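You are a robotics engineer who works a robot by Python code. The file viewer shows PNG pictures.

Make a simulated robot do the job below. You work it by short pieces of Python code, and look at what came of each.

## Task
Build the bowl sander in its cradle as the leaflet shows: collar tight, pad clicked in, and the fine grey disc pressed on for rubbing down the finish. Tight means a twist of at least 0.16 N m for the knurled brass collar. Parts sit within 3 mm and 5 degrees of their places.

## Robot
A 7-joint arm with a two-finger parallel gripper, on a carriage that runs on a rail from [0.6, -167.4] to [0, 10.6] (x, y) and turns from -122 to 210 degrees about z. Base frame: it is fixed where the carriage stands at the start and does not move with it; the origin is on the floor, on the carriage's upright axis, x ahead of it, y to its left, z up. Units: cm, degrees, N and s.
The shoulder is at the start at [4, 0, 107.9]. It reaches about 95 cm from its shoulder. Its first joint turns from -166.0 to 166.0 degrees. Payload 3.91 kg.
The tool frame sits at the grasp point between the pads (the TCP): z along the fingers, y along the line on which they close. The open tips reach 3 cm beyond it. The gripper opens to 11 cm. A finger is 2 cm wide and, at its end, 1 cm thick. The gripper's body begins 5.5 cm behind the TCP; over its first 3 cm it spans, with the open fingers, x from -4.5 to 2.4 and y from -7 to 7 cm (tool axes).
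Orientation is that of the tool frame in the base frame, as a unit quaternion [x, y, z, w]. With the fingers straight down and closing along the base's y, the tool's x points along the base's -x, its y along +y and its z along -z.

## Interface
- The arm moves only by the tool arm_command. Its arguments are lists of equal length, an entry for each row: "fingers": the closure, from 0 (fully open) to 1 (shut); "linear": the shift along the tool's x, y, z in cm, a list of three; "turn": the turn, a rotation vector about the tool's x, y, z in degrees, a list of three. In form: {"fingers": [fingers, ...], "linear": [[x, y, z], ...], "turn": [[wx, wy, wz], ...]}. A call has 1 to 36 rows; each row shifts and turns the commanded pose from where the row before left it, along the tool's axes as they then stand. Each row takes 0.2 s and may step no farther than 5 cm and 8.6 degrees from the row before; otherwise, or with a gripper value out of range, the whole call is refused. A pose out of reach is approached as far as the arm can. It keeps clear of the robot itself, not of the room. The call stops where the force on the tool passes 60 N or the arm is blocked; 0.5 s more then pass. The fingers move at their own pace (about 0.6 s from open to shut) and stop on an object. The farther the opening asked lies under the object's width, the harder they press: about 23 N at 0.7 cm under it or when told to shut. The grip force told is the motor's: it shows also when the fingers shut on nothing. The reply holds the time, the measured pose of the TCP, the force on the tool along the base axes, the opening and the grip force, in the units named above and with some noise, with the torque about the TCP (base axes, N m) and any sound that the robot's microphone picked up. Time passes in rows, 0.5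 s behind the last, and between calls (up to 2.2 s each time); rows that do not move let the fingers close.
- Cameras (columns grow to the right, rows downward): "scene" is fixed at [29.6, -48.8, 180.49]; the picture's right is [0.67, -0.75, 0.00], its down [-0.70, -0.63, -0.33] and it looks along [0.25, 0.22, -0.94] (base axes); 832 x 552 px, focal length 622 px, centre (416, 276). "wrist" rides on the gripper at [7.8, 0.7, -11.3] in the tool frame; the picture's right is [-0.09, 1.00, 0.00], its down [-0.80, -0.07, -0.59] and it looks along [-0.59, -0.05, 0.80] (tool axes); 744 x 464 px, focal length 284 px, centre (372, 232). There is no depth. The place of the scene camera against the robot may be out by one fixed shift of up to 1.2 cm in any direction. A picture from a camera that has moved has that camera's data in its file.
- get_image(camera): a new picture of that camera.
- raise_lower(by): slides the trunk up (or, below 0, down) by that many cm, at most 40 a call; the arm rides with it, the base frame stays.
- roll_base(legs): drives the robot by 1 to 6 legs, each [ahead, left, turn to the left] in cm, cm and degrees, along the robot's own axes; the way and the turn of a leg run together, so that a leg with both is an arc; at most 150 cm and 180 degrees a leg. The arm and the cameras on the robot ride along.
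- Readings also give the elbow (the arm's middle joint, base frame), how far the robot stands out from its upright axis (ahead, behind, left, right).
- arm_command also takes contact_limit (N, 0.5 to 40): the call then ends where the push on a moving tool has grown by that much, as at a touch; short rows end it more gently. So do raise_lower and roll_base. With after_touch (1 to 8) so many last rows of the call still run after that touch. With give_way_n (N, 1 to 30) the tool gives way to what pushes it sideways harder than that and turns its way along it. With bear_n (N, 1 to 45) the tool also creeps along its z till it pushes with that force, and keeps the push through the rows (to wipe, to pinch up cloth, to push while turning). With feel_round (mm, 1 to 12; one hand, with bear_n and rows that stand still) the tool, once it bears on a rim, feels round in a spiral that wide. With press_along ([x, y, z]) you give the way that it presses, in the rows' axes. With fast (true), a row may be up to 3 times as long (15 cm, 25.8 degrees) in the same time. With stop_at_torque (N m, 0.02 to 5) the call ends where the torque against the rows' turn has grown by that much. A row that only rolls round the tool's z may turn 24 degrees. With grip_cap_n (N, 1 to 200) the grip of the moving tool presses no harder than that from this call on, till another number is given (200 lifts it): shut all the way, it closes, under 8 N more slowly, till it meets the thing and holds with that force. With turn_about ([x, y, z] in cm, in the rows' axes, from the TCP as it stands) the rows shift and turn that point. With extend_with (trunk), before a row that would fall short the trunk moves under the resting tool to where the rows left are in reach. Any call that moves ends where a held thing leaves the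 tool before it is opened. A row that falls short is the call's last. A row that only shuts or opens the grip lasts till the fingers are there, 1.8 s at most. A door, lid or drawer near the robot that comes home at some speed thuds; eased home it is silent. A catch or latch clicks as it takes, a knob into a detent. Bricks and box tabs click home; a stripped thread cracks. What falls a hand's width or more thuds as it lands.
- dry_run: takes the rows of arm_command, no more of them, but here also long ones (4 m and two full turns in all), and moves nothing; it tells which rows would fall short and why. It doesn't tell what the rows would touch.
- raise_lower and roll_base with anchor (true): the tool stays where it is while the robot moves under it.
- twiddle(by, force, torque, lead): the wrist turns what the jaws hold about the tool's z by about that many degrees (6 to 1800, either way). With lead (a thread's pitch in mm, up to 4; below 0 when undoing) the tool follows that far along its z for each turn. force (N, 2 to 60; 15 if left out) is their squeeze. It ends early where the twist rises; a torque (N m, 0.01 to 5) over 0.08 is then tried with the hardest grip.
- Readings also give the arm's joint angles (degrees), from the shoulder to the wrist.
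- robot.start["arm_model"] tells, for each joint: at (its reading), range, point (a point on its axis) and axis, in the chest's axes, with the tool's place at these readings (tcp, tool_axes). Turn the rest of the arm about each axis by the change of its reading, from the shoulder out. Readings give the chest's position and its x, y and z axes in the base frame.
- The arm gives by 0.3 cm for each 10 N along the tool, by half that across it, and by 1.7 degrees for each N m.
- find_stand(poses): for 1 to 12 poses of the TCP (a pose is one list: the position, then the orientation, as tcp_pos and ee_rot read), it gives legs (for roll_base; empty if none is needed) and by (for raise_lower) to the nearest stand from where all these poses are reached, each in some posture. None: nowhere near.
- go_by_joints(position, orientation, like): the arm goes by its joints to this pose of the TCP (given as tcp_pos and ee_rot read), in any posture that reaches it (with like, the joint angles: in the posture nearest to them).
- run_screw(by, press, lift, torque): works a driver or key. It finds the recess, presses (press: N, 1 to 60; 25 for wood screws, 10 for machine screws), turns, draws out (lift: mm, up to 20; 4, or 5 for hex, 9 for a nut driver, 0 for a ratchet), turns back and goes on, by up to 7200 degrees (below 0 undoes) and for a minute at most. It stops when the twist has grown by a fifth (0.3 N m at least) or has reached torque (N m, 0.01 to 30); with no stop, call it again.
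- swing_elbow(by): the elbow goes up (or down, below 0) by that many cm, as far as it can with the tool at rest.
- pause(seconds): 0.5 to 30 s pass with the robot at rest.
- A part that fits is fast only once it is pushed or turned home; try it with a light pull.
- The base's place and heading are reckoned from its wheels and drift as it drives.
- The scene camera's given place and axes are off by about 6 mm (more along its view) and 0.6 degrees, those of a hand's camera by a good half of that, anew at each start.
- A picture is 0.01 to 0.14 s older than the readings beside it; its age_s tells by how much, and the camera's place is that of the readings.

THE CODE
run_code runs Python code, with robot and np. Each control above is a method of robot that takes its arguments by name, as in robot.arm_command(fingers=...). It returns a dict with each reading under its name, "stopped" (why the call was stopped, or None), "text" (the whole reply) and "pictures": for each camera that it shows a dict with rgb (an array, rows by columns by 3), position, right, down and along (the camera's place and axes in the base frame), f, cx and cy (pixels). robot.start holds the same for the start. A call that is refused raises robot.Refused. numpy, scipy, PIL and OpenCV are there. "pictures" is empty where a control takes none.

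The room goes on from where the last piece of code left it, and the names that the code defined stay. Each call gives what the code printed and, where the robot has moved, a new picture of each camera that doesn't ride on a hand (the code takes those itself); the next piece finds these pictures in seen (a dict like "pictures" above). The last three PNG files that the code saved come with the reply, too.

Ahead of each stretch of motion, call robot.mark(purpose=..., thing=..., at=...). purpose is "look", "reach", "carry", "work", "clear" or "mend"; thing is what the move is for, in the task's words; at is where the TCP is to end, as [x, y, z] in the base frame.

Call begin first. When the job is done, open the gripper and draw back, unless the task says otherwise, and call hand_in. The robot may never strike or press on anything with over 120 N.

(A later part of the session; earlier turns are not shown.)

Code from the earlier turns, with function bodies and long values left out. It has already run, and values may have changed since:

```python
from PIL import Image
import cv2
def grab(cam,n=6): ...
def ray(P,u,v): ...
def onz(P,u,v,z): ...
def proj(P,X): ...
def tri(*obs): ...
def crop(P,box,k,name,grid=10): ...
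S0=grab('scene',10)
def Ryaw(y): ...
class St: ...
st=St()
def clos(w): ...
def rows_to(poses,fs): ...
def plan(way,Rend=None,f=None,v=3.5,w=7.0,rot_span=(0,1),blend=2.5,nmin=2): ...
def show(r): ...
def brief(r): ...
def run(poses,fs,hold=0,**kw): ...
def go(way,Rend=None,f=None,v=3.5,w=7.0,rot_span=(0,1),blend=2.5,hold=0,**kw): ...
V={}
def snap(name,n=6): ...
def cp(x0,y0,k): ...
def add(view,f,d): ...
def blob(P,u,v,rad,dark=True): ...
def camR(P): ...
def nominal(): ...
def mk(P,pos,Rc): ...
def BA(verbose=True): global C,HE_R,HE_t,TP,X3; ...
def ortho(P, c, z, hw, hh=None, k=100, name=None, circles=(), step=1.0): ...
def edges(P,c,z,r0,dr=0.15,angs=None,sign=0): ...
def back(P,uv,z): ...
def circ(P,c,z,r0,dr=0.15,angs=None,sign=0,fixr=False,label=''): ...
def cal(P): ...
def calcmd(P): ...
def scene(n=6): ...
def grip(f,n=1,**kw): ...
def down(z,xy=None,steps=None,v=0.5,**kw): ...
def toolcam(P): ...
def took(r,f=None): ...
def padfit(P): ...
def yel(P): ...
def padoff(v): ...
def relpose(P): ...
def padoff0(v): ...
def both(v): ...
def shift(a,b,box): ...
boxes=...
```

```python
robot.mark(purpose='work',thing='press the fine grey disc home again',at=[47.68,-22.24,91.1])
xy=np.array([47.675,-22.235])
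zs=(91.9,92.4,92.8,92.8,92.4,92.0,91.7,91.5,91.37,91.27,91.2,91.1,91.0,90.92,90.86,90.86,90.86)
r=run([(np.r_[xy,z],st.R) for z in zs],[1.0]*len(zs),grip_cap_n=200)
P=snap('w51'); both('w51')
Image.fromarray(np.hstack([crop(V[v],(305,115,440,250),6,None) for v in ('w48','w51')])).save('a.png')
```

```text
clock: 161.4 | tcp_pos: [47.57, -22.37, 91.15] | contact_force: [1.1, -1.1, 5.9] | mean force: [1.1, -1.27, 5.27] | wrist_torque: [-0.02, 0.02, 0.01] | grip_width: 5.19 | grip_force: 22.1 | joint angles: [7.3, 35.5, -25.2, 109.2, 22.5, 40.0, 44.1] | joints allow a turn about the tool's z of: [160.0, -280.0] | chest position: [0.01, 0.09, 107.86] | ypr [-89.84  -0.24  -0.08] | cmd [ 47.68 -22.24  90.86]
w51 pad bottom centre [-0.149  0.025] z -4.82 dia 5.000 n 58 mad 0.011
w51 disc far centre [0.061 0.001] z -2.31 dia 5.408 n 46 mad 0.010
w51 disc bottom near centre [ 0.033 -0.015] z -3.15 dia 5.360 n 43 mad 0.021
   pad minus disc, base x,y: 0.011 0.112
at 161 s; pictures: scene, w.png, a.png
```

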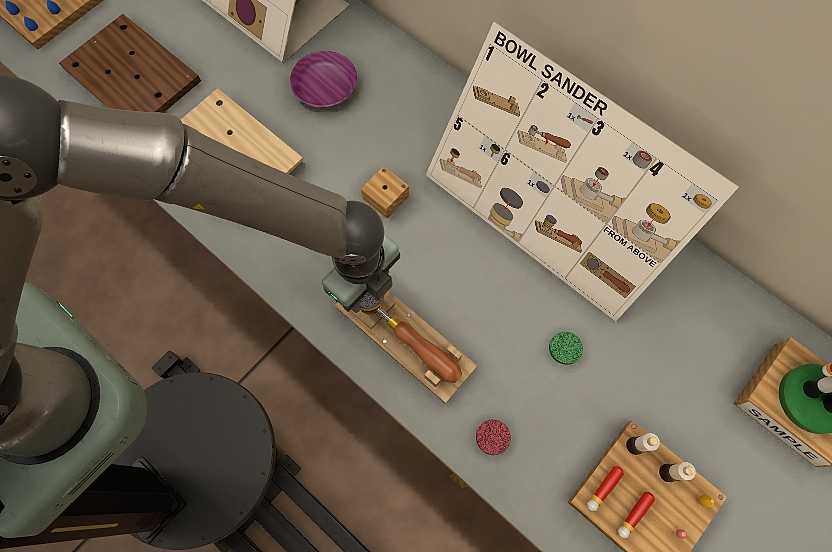

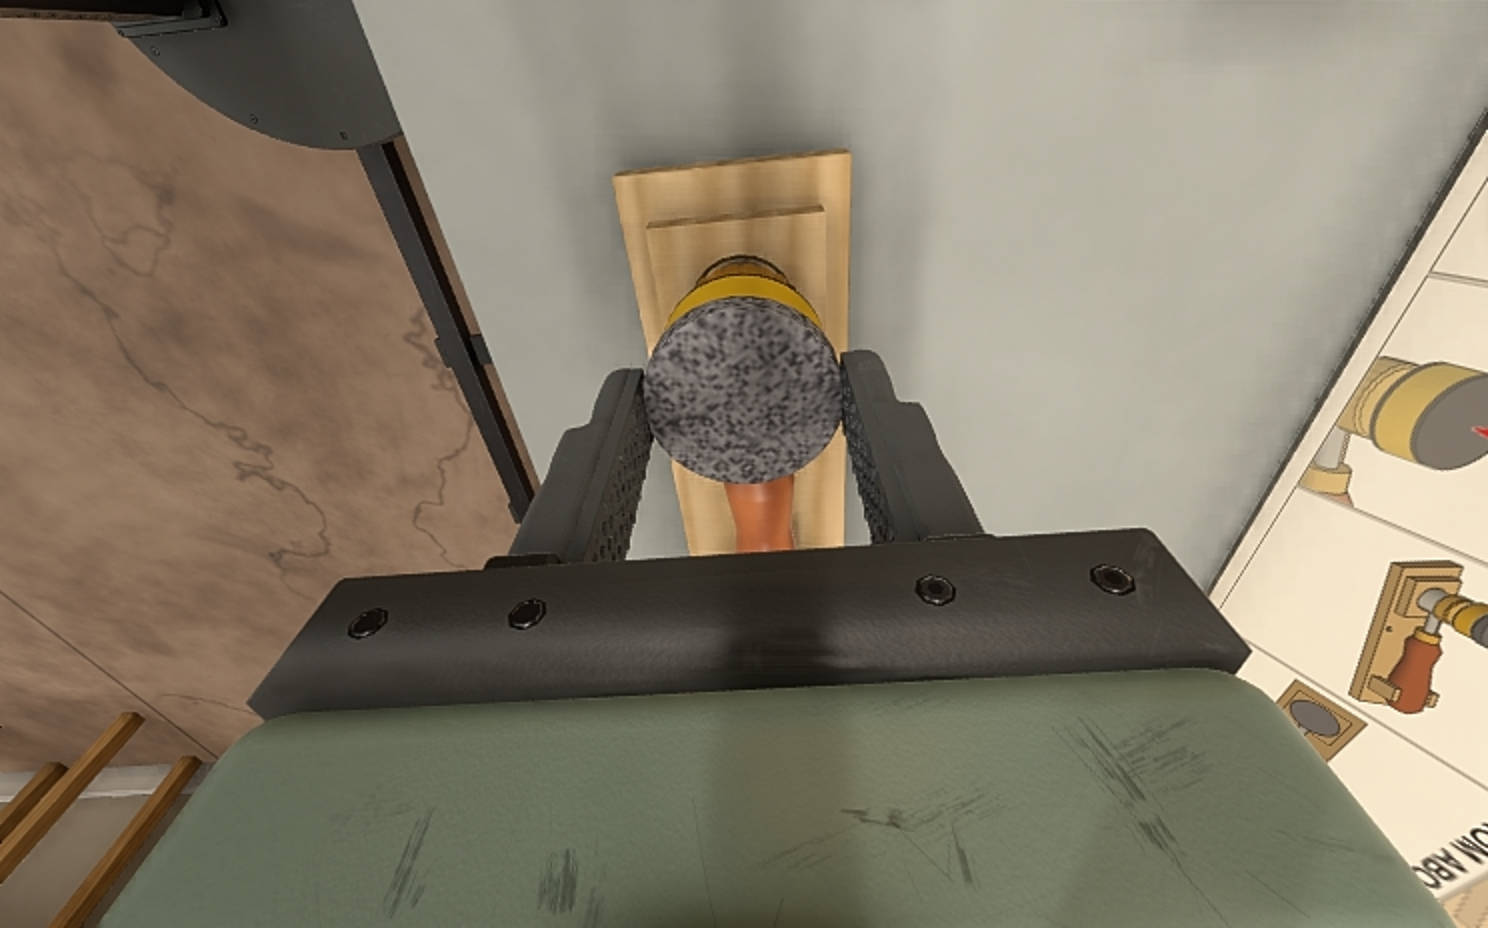

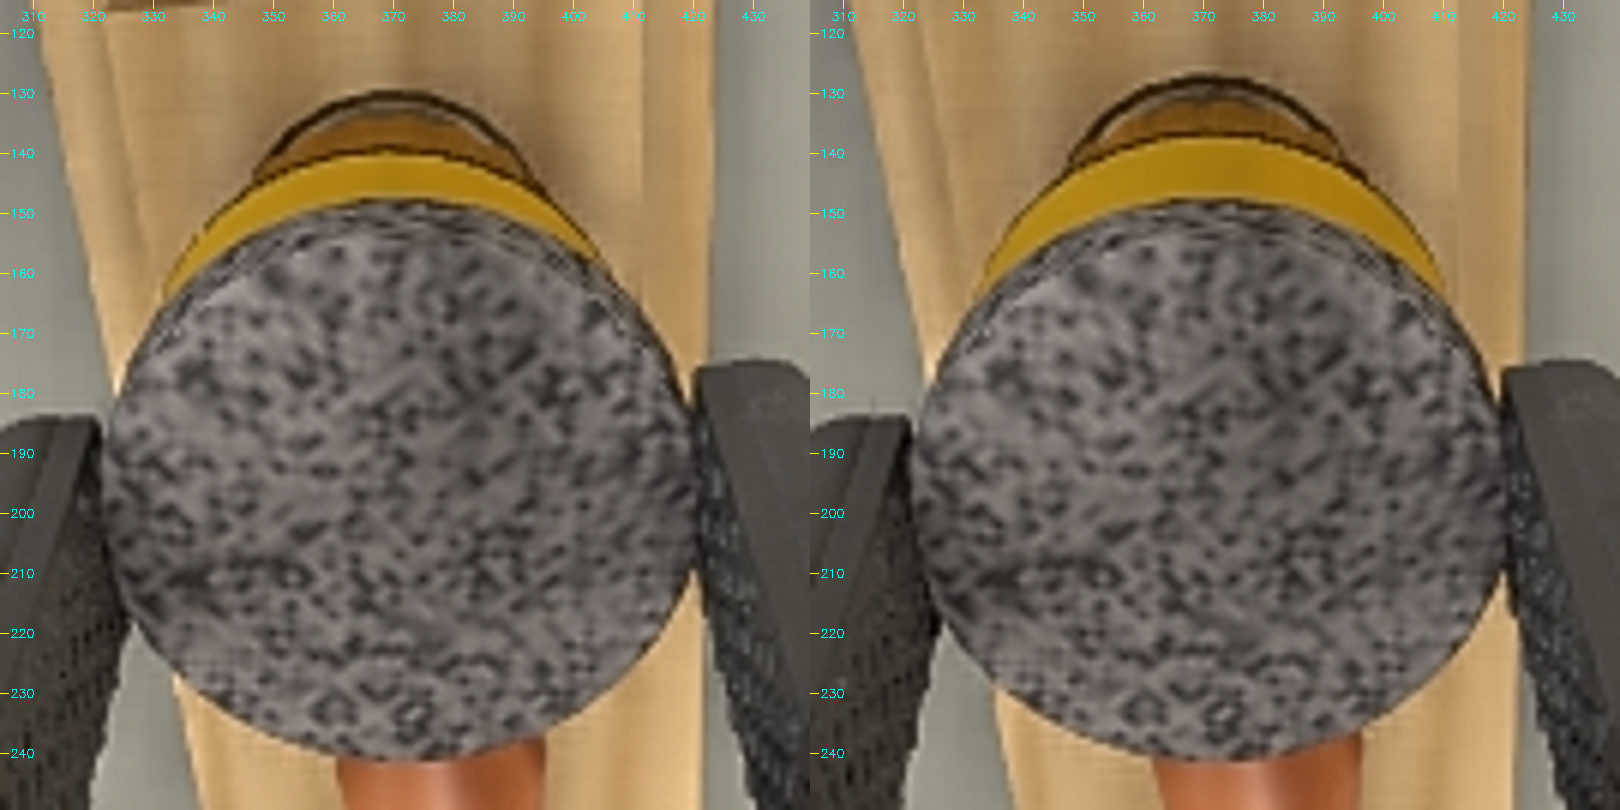

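```python
r=grip(clos(6.8),1)
robot.mark(purpose='work',thing='press the fine grey disc on with the fingertips',at=[47.66,-22.25,91.9])
seq=[(91.3,6.8),(91.9,6.8),(92.4,6.8),(92.6,6.8),(92.6,6.8),(92.6,1.6),(92.5,1.6),(92.3,1.6),(92.05,1.6),(91.85,1.6),(91.6,1.6),(91.3,1.6),(91.0,1.6),(90.75,1.6)]+[(90.6,1.6)]*7
r=run([(np.array([47.66,-22.235,z]),st.R) for z,w in seq],[clos(w) for z,w in seq])
P=snap('w52')
Image.fromarray(np.hstack([crop(V[v],(305,115,440,250),6,None) for v in ('w46','w52')])).save('a.png')
```

```text
clock: 162.4 | tcp_pos: [47.57, -22.37, 91.14] | contact_force: [-0.3, 0.0, -0.1] | mean force: [0.13, -0.44, 0.11] | wrist_torque: [0.03, 0.02, -0.03] | grip_width: 6.8 | grip_force: 0.1 | joint angles: [7.3, 35.5, -25.2, 109.1, 22.5, 40.2, 44.1] | joints allow a turn about the tool's z of: [160.0, -280.0] | chest position: [0.03, 0.09, 107.86] | ypr [-89.84  -0.16  -0.16] | cmd [ 47.68 -22.24  90.86]
clock: 167.2 | tcp_pos: [47.59, -22.3, 92.01] | contact_force: [-1.6, 2.2, 33.1] | mean force: [-2.46, 1.95, 33.46] | wrist_torque: [0.2, 0.24, 0.01] | grip_width: 1.56 | grip_force: 0.1 | joint angles: [7.2, 34.8, -25.5, 108.6, 22.1, 41.5, 44.5] | joints allow a turn about the tool's z of: [160.0, -280.0] | chest position: [-0.09, 0.08, 107.82] | heard: pop | ypr [-90.08  -0.16   0.16] | cmd [ 47.66 -22.24  90.6 ]
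at 167 s; pictures: scene, w.png, a.png
```

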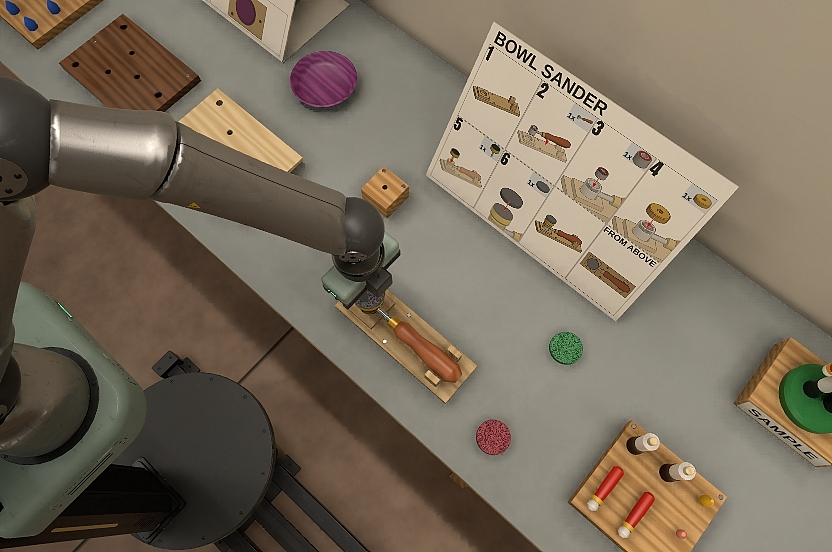

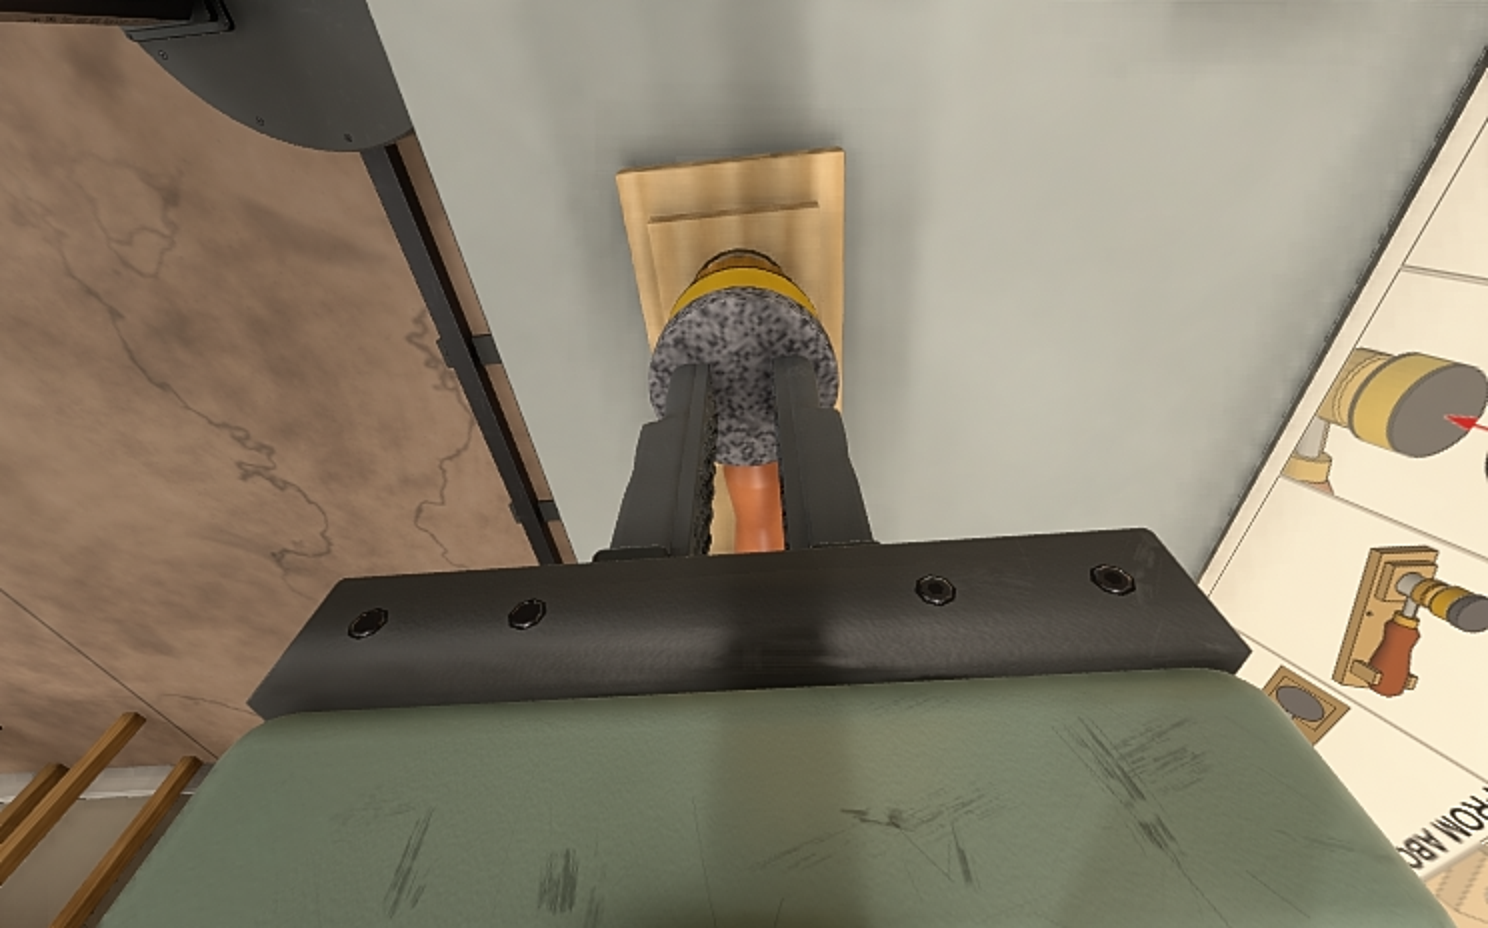

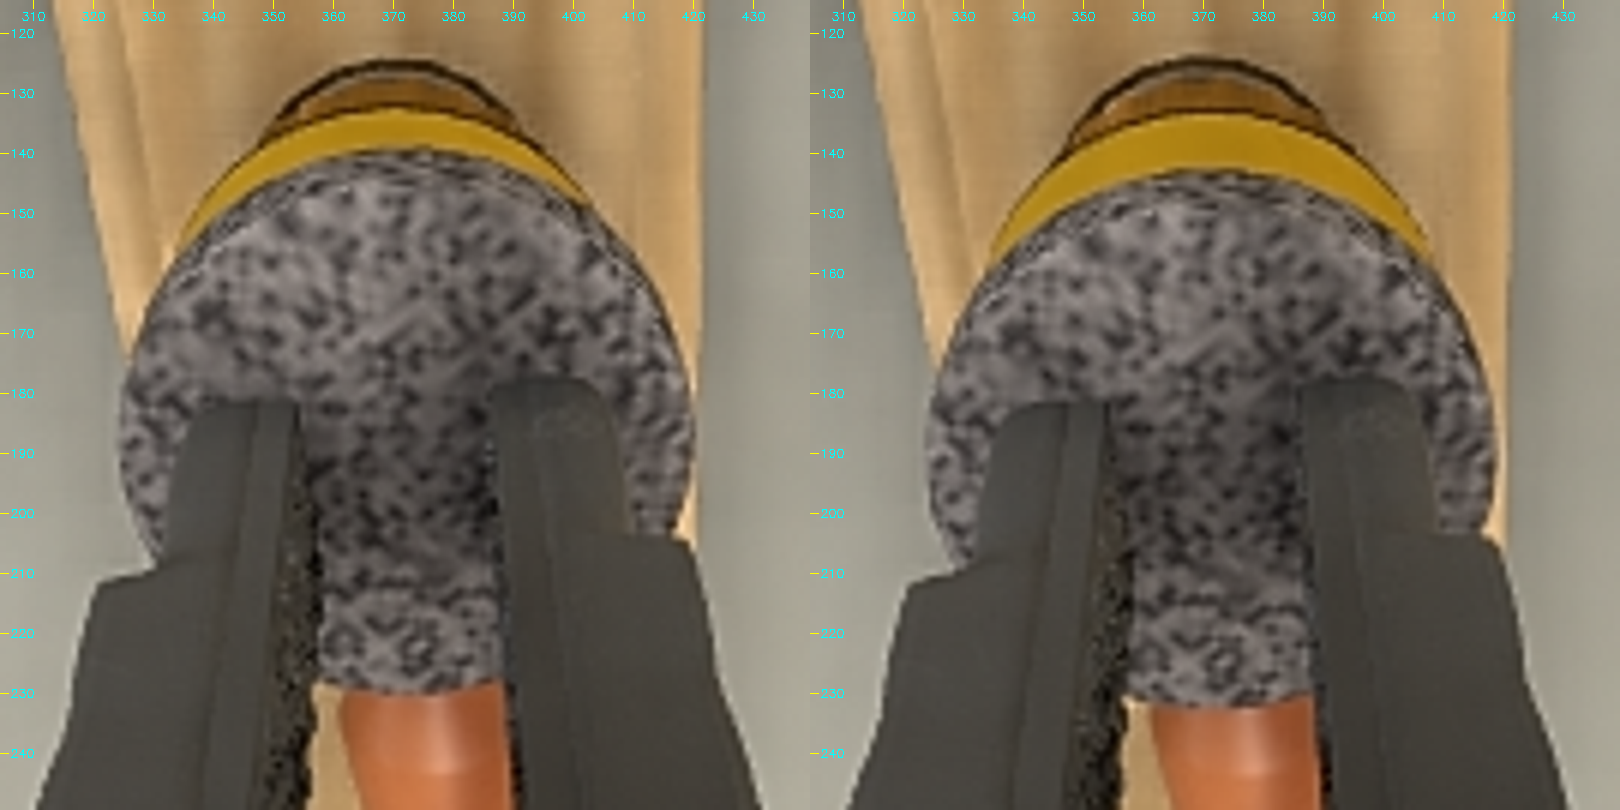

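```python
print(st.last['text'])
robot.mark(purpose='work',thing='check the fine grey disc and pad with a light pull',at=[47.68,-22.3,91.3])
seq=[(91.0,1.6),(91.4,1.6),(91.8,1.6),(92.2,1.6),(92.5,1.6),(92.6,1.6),(92.6,6.8),(92.6,6.8),(92.3,6.8),(91.9,6.8),(91.5,6.8),(91.3,6.8),(91.22,6.8),(91.22,6.8),(91.22,6.8),(91.22,6.8)]
poses=[(np.array([47.66,-22.235,z] if i<5 else [47.675,-22.29,z]),st.R) for i,(z,w) in enumerate(seq)]
r=run(poses,[clos(w) for z,w in seq])
P=snap('w53'); both('w53')
Image.fromarray(np.hstack([crop(V[v],(305,115,440,250),6,None) for v in ('w51','w53')])).save('a.png')
```

```text
clock: 167.2
tcp_pos: [47.59, -22.3, 92.01]
ee_rot: [0.708, 0.707, 0.002, 0.0]
contact_force: [-1.6, 2.2, 33.1]
mean force: [-2.46, 1.95, 33.46]
wrist_torque: [0.2, 0.24, 0.01]
grip_width: 1.56
grip_force: 0.1
joint angles: [7.2, 34.8, -25.5, 108.6, 22.1, 41.5, 44.5]
elbow: [28.06, -4.74, 137.13]
joints allow a turn about the tool's z of: [160.0, -280.0]
trunk travel left (down, up): [-52.3, 6.7]
robot x, y, heading: [-0.07, 0.02, 0.0]
stands out: [53.5, 20.9, 31.6, 188.4]
chest position: [-0.09, 0.08, 107.82]
chest axes: [[1.0, 0.0, 0.0015], [0.0, 1.0, -0.0007], [-0.0015, 0.0007, 1.0]]
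heard: pop
clock: 170.7 | tcp_pos: [47.55, -22.35, 91.45] | contact_force: [-0.3, 0.1, 0.0] | mean force: [0.44, -0.06, -0.33] | wrist_torque: [0.0, -0.01, 0.0] | grip_width: 6.79 | grip_force: 0.1 | joint angles: [7.2, 35.2, -25.3, 109.1, 22.3, 40.5, 44.3] | joints allow a turn about the tool's z of: [160.0, -280.0] | chest position: [0.16, -0.01, 107.94] | heard: snap | ypr [-90.08  -0.08   0.08] | cmd [ 47.68 -22.29  91.22]
w53 pad bottom centre [-0.143  0.033] z -4.82 dia 5.000 n 58 mad 0.014
w53 disc far centre [-0.037  0.02 ] z -2.31 dia 5.322 n 45 mad 0.009
w53 disc bottom near centre [0.028 0.024] z -3.15 dia 5.360 n 43 mad 0.027
   pad minus disc, base x,y: 0.001 0.101
at 171 s; pictures: scene, w.png, a.png
```

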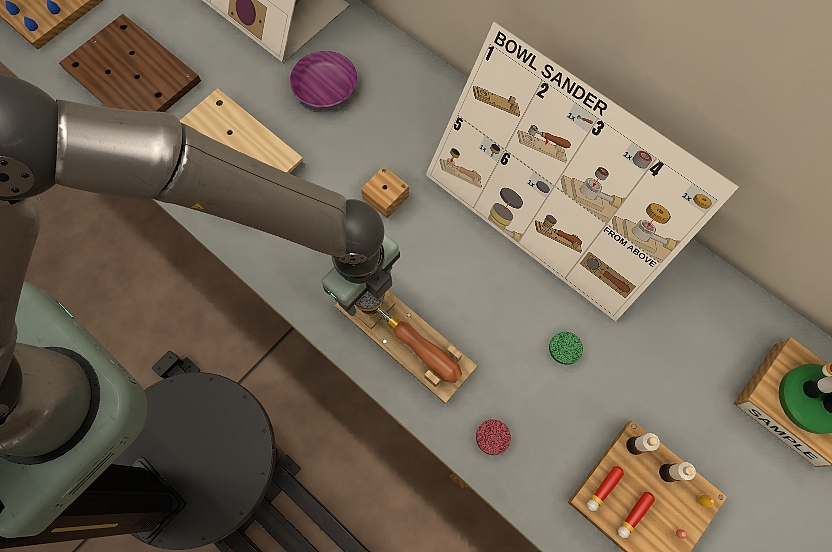

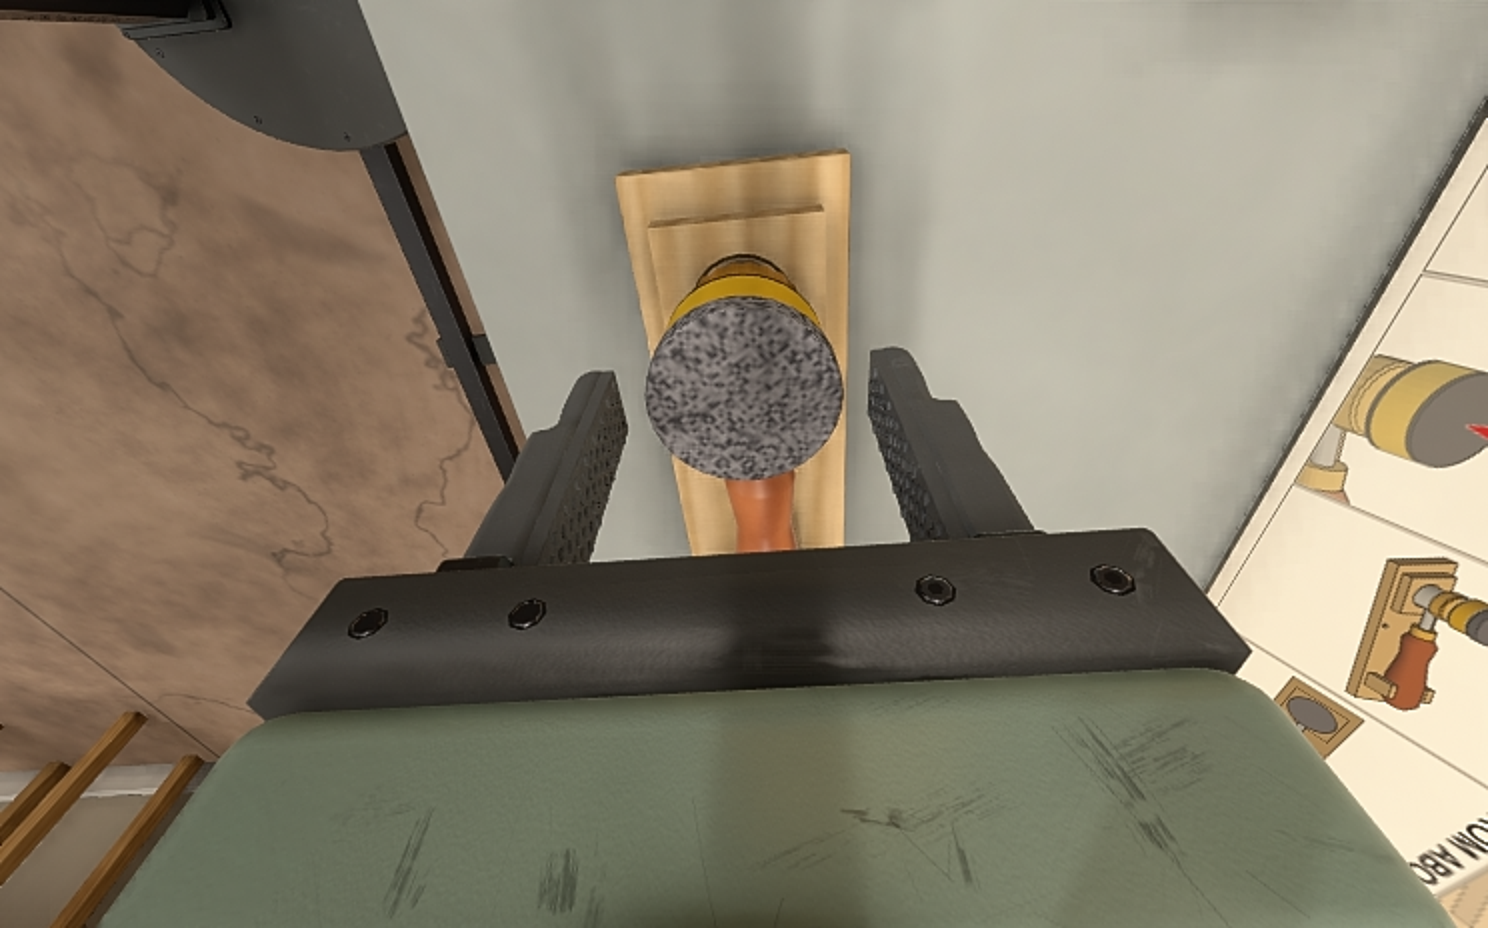

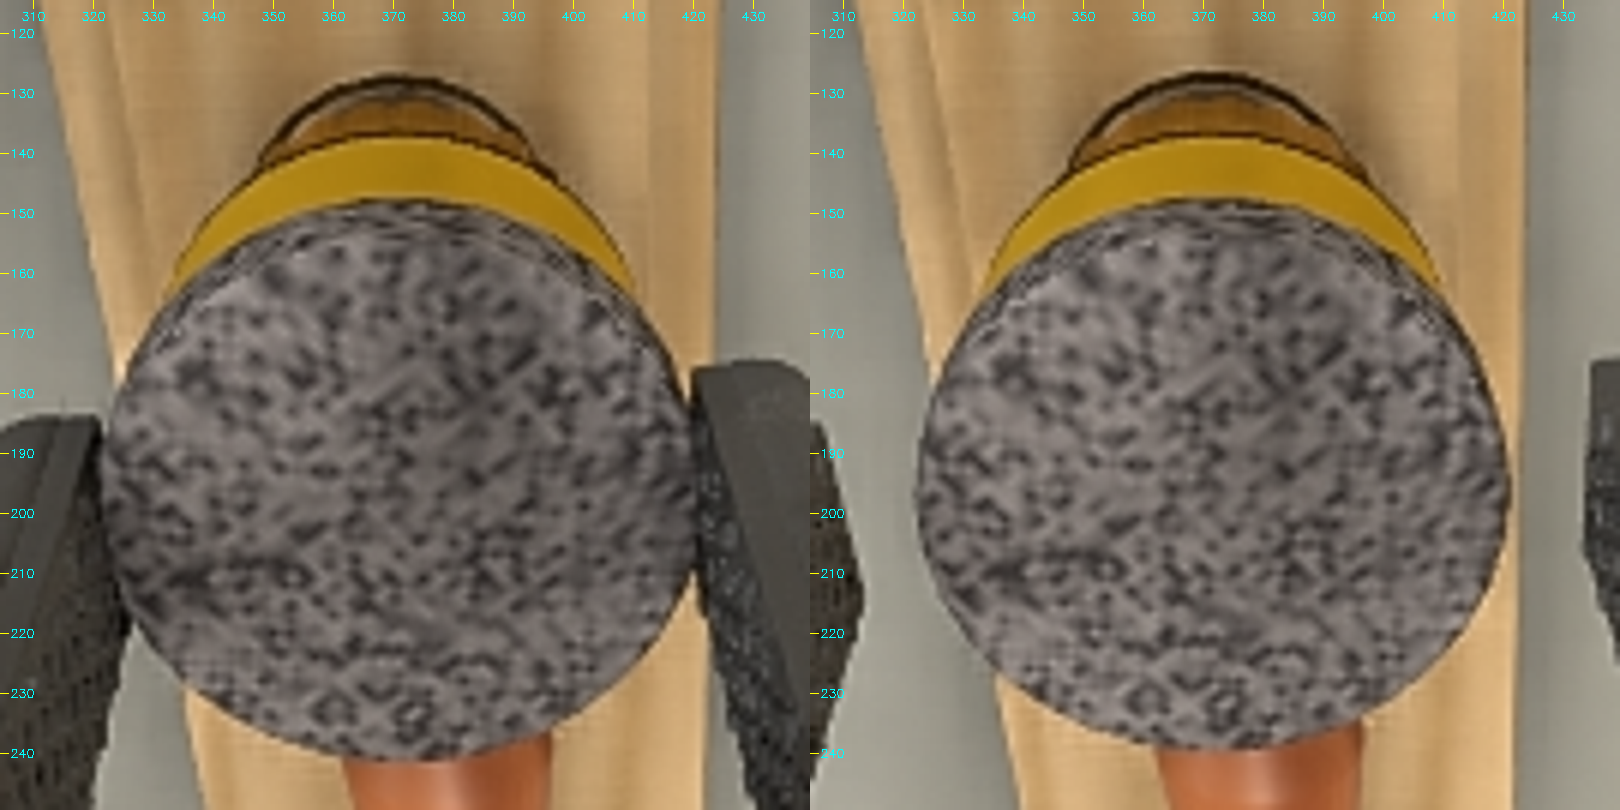

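```python
robot.mark(purpose='clear',thing='finished bowl sander',at=[43,-12,103])
a=st.p.copy()
r=go([[a[0],a[1],96.5],[43,-12,103]],f=0.0,v=3.0,blend=2.0)
P=snap('w54'); Q=cal(P)
S8=scene(10)
circ(S8,(47.63,-22.35),88.75,2.7,0.2,label='disc (scene)')
a=crop(S8,(320,255,490,410),7,None)
for y in np.arange(-27,-42,-1.5):
    uv=proj(S8,[47.62,y,82.9]); cv2.circle(a,(int((uv[0]-320+.5)*7),int((uv[1]-255+.5)*7)),2,(0,255,0),-1)
Image.fromarray(a).save('a.png')
d=np.abs(S8['rgb'].astype(int)-S0['rgb']).max(2); Image.fromarray(np.clip(d*4,0,255).astype(np.uint8)).resize((1248,828)).save('b.png')
```

```text
clock: 172.8 | tcp_pos: [42.81, -12.29, 103.05] | contact_force: [0.4, -1.2, 0.5] | wrist_torque: [0.02, 0.02, 0.02] | grip_width: 10.95 | grip_force: 0.1 | joint angles: [-10.6, 12.7, -31.3, 119.9, 8.6, 49.4, 64.3] | joints allow a turn about the tool's z of: [160.0, -250.0] | chest position: [0.17, -0.02, 107.94] | ypr [-90.   0.  -0.] | cmd [ 43. -12. 103.]
disc (scene) centre [ 47.721 -22.387] z 88.75 dia 5.413 n 59 mad 0.042
at 173 s; pictures: scene, w.png, a.png, b.png
```

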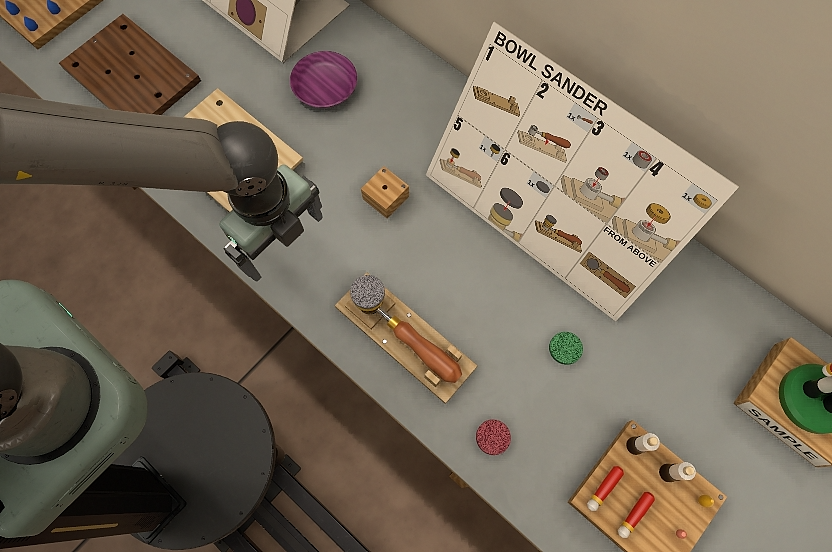

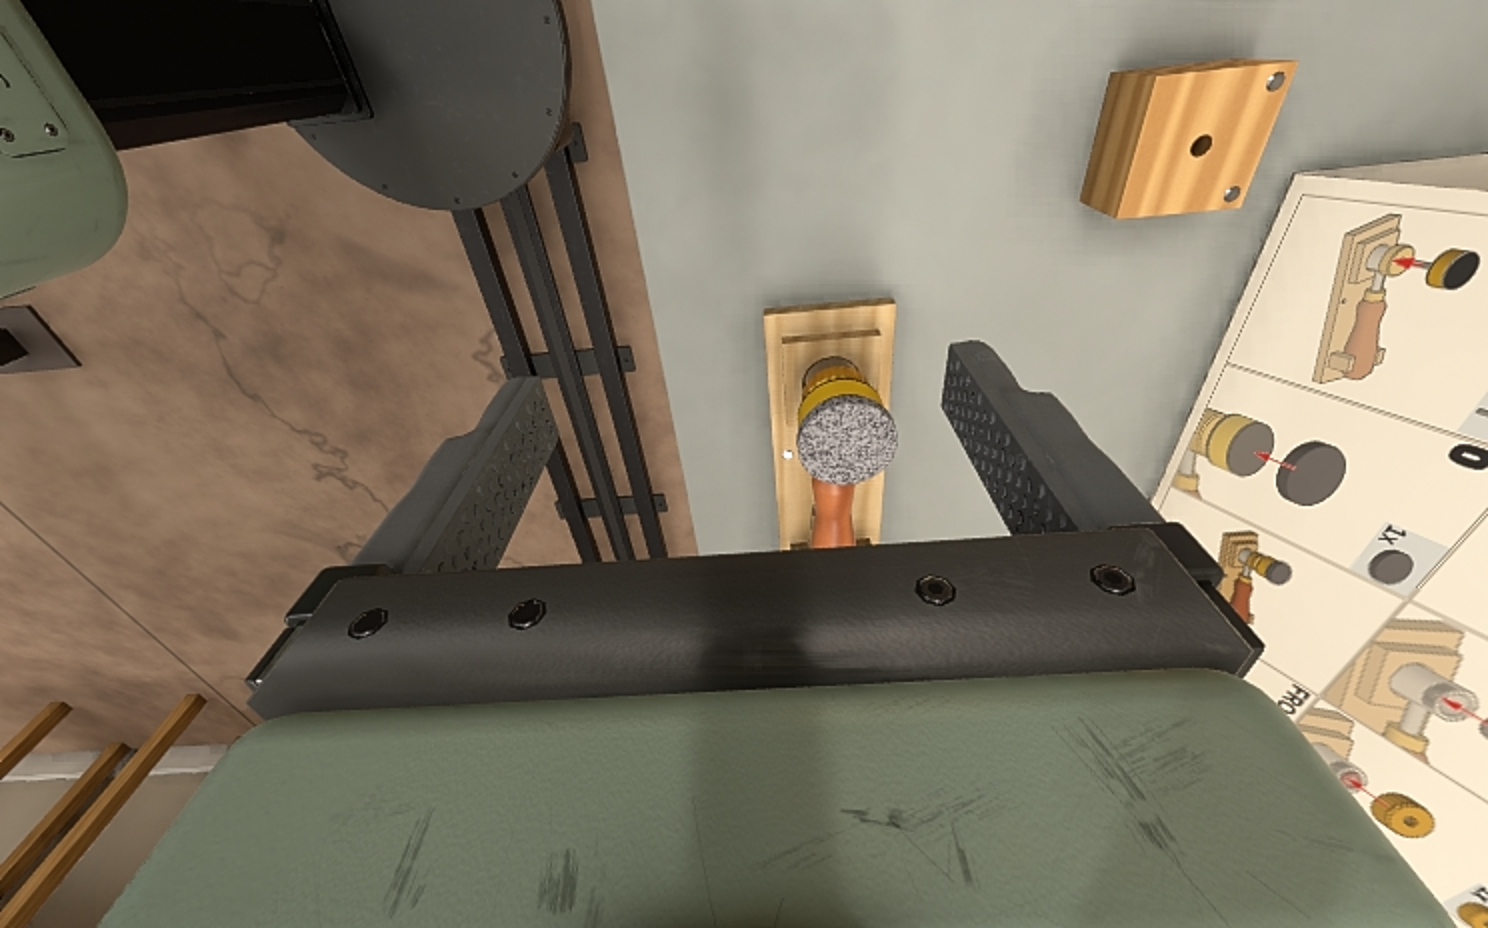

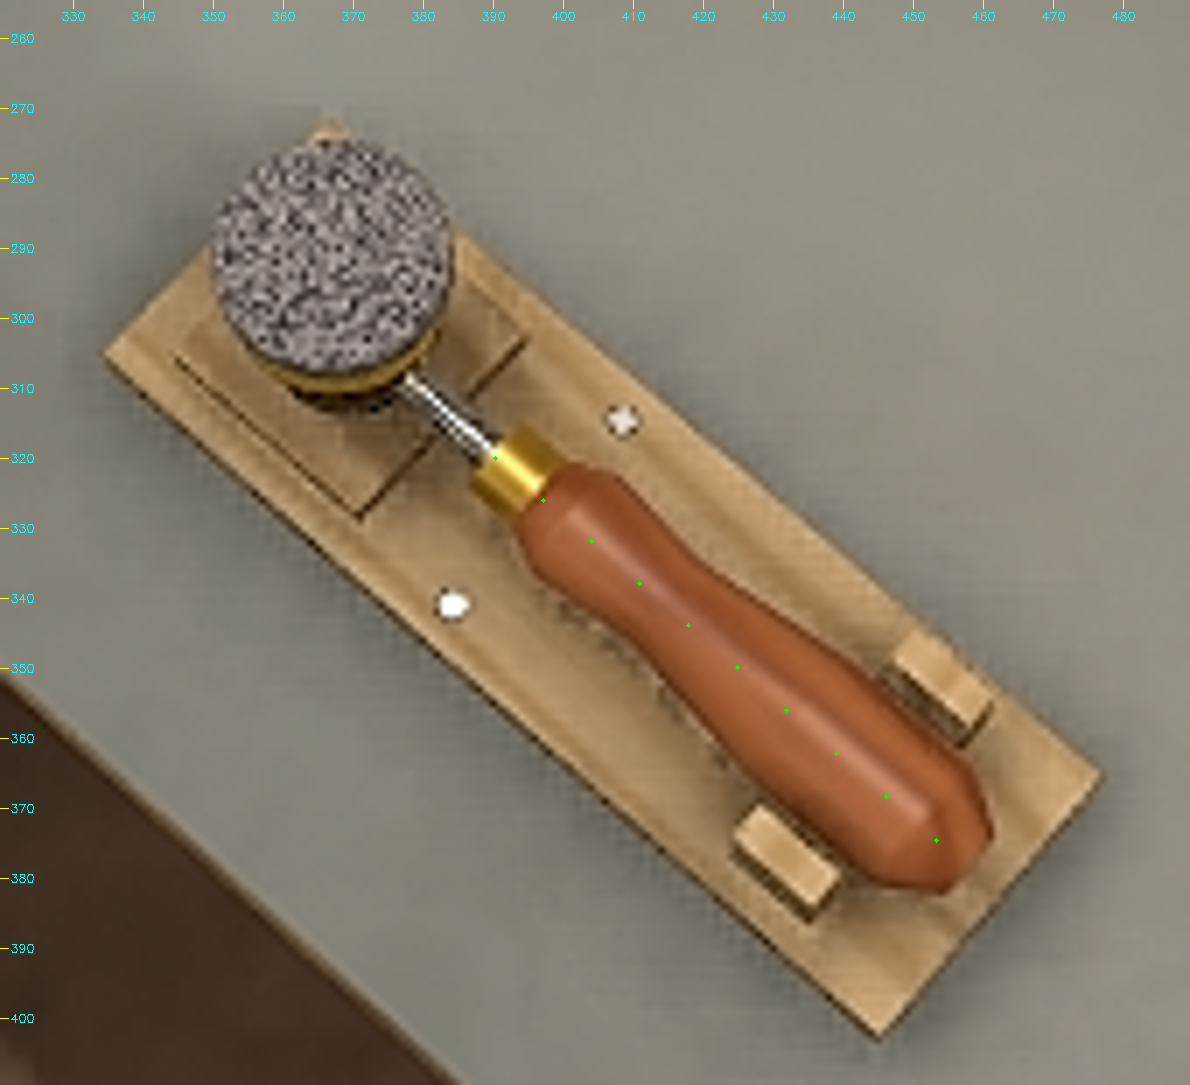

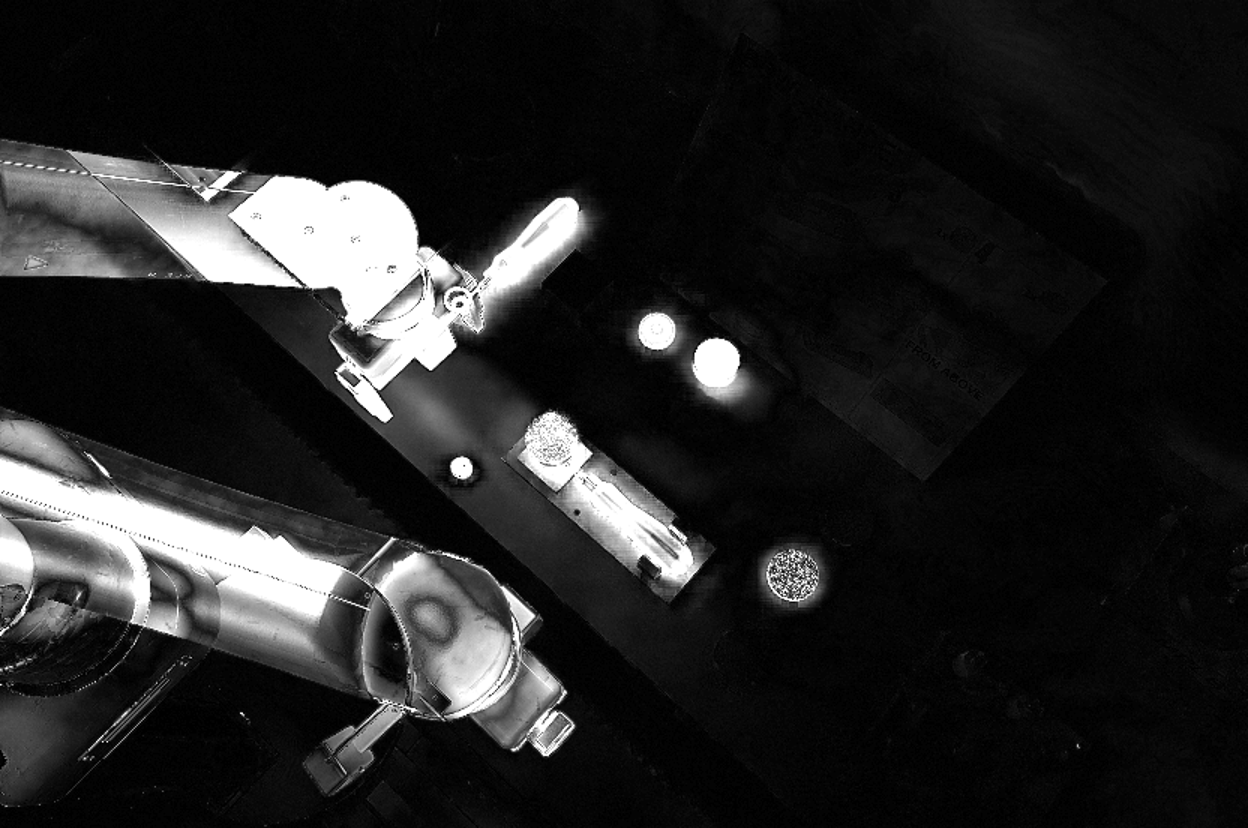

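Request:
hand_in()

```text
Handed in.
```

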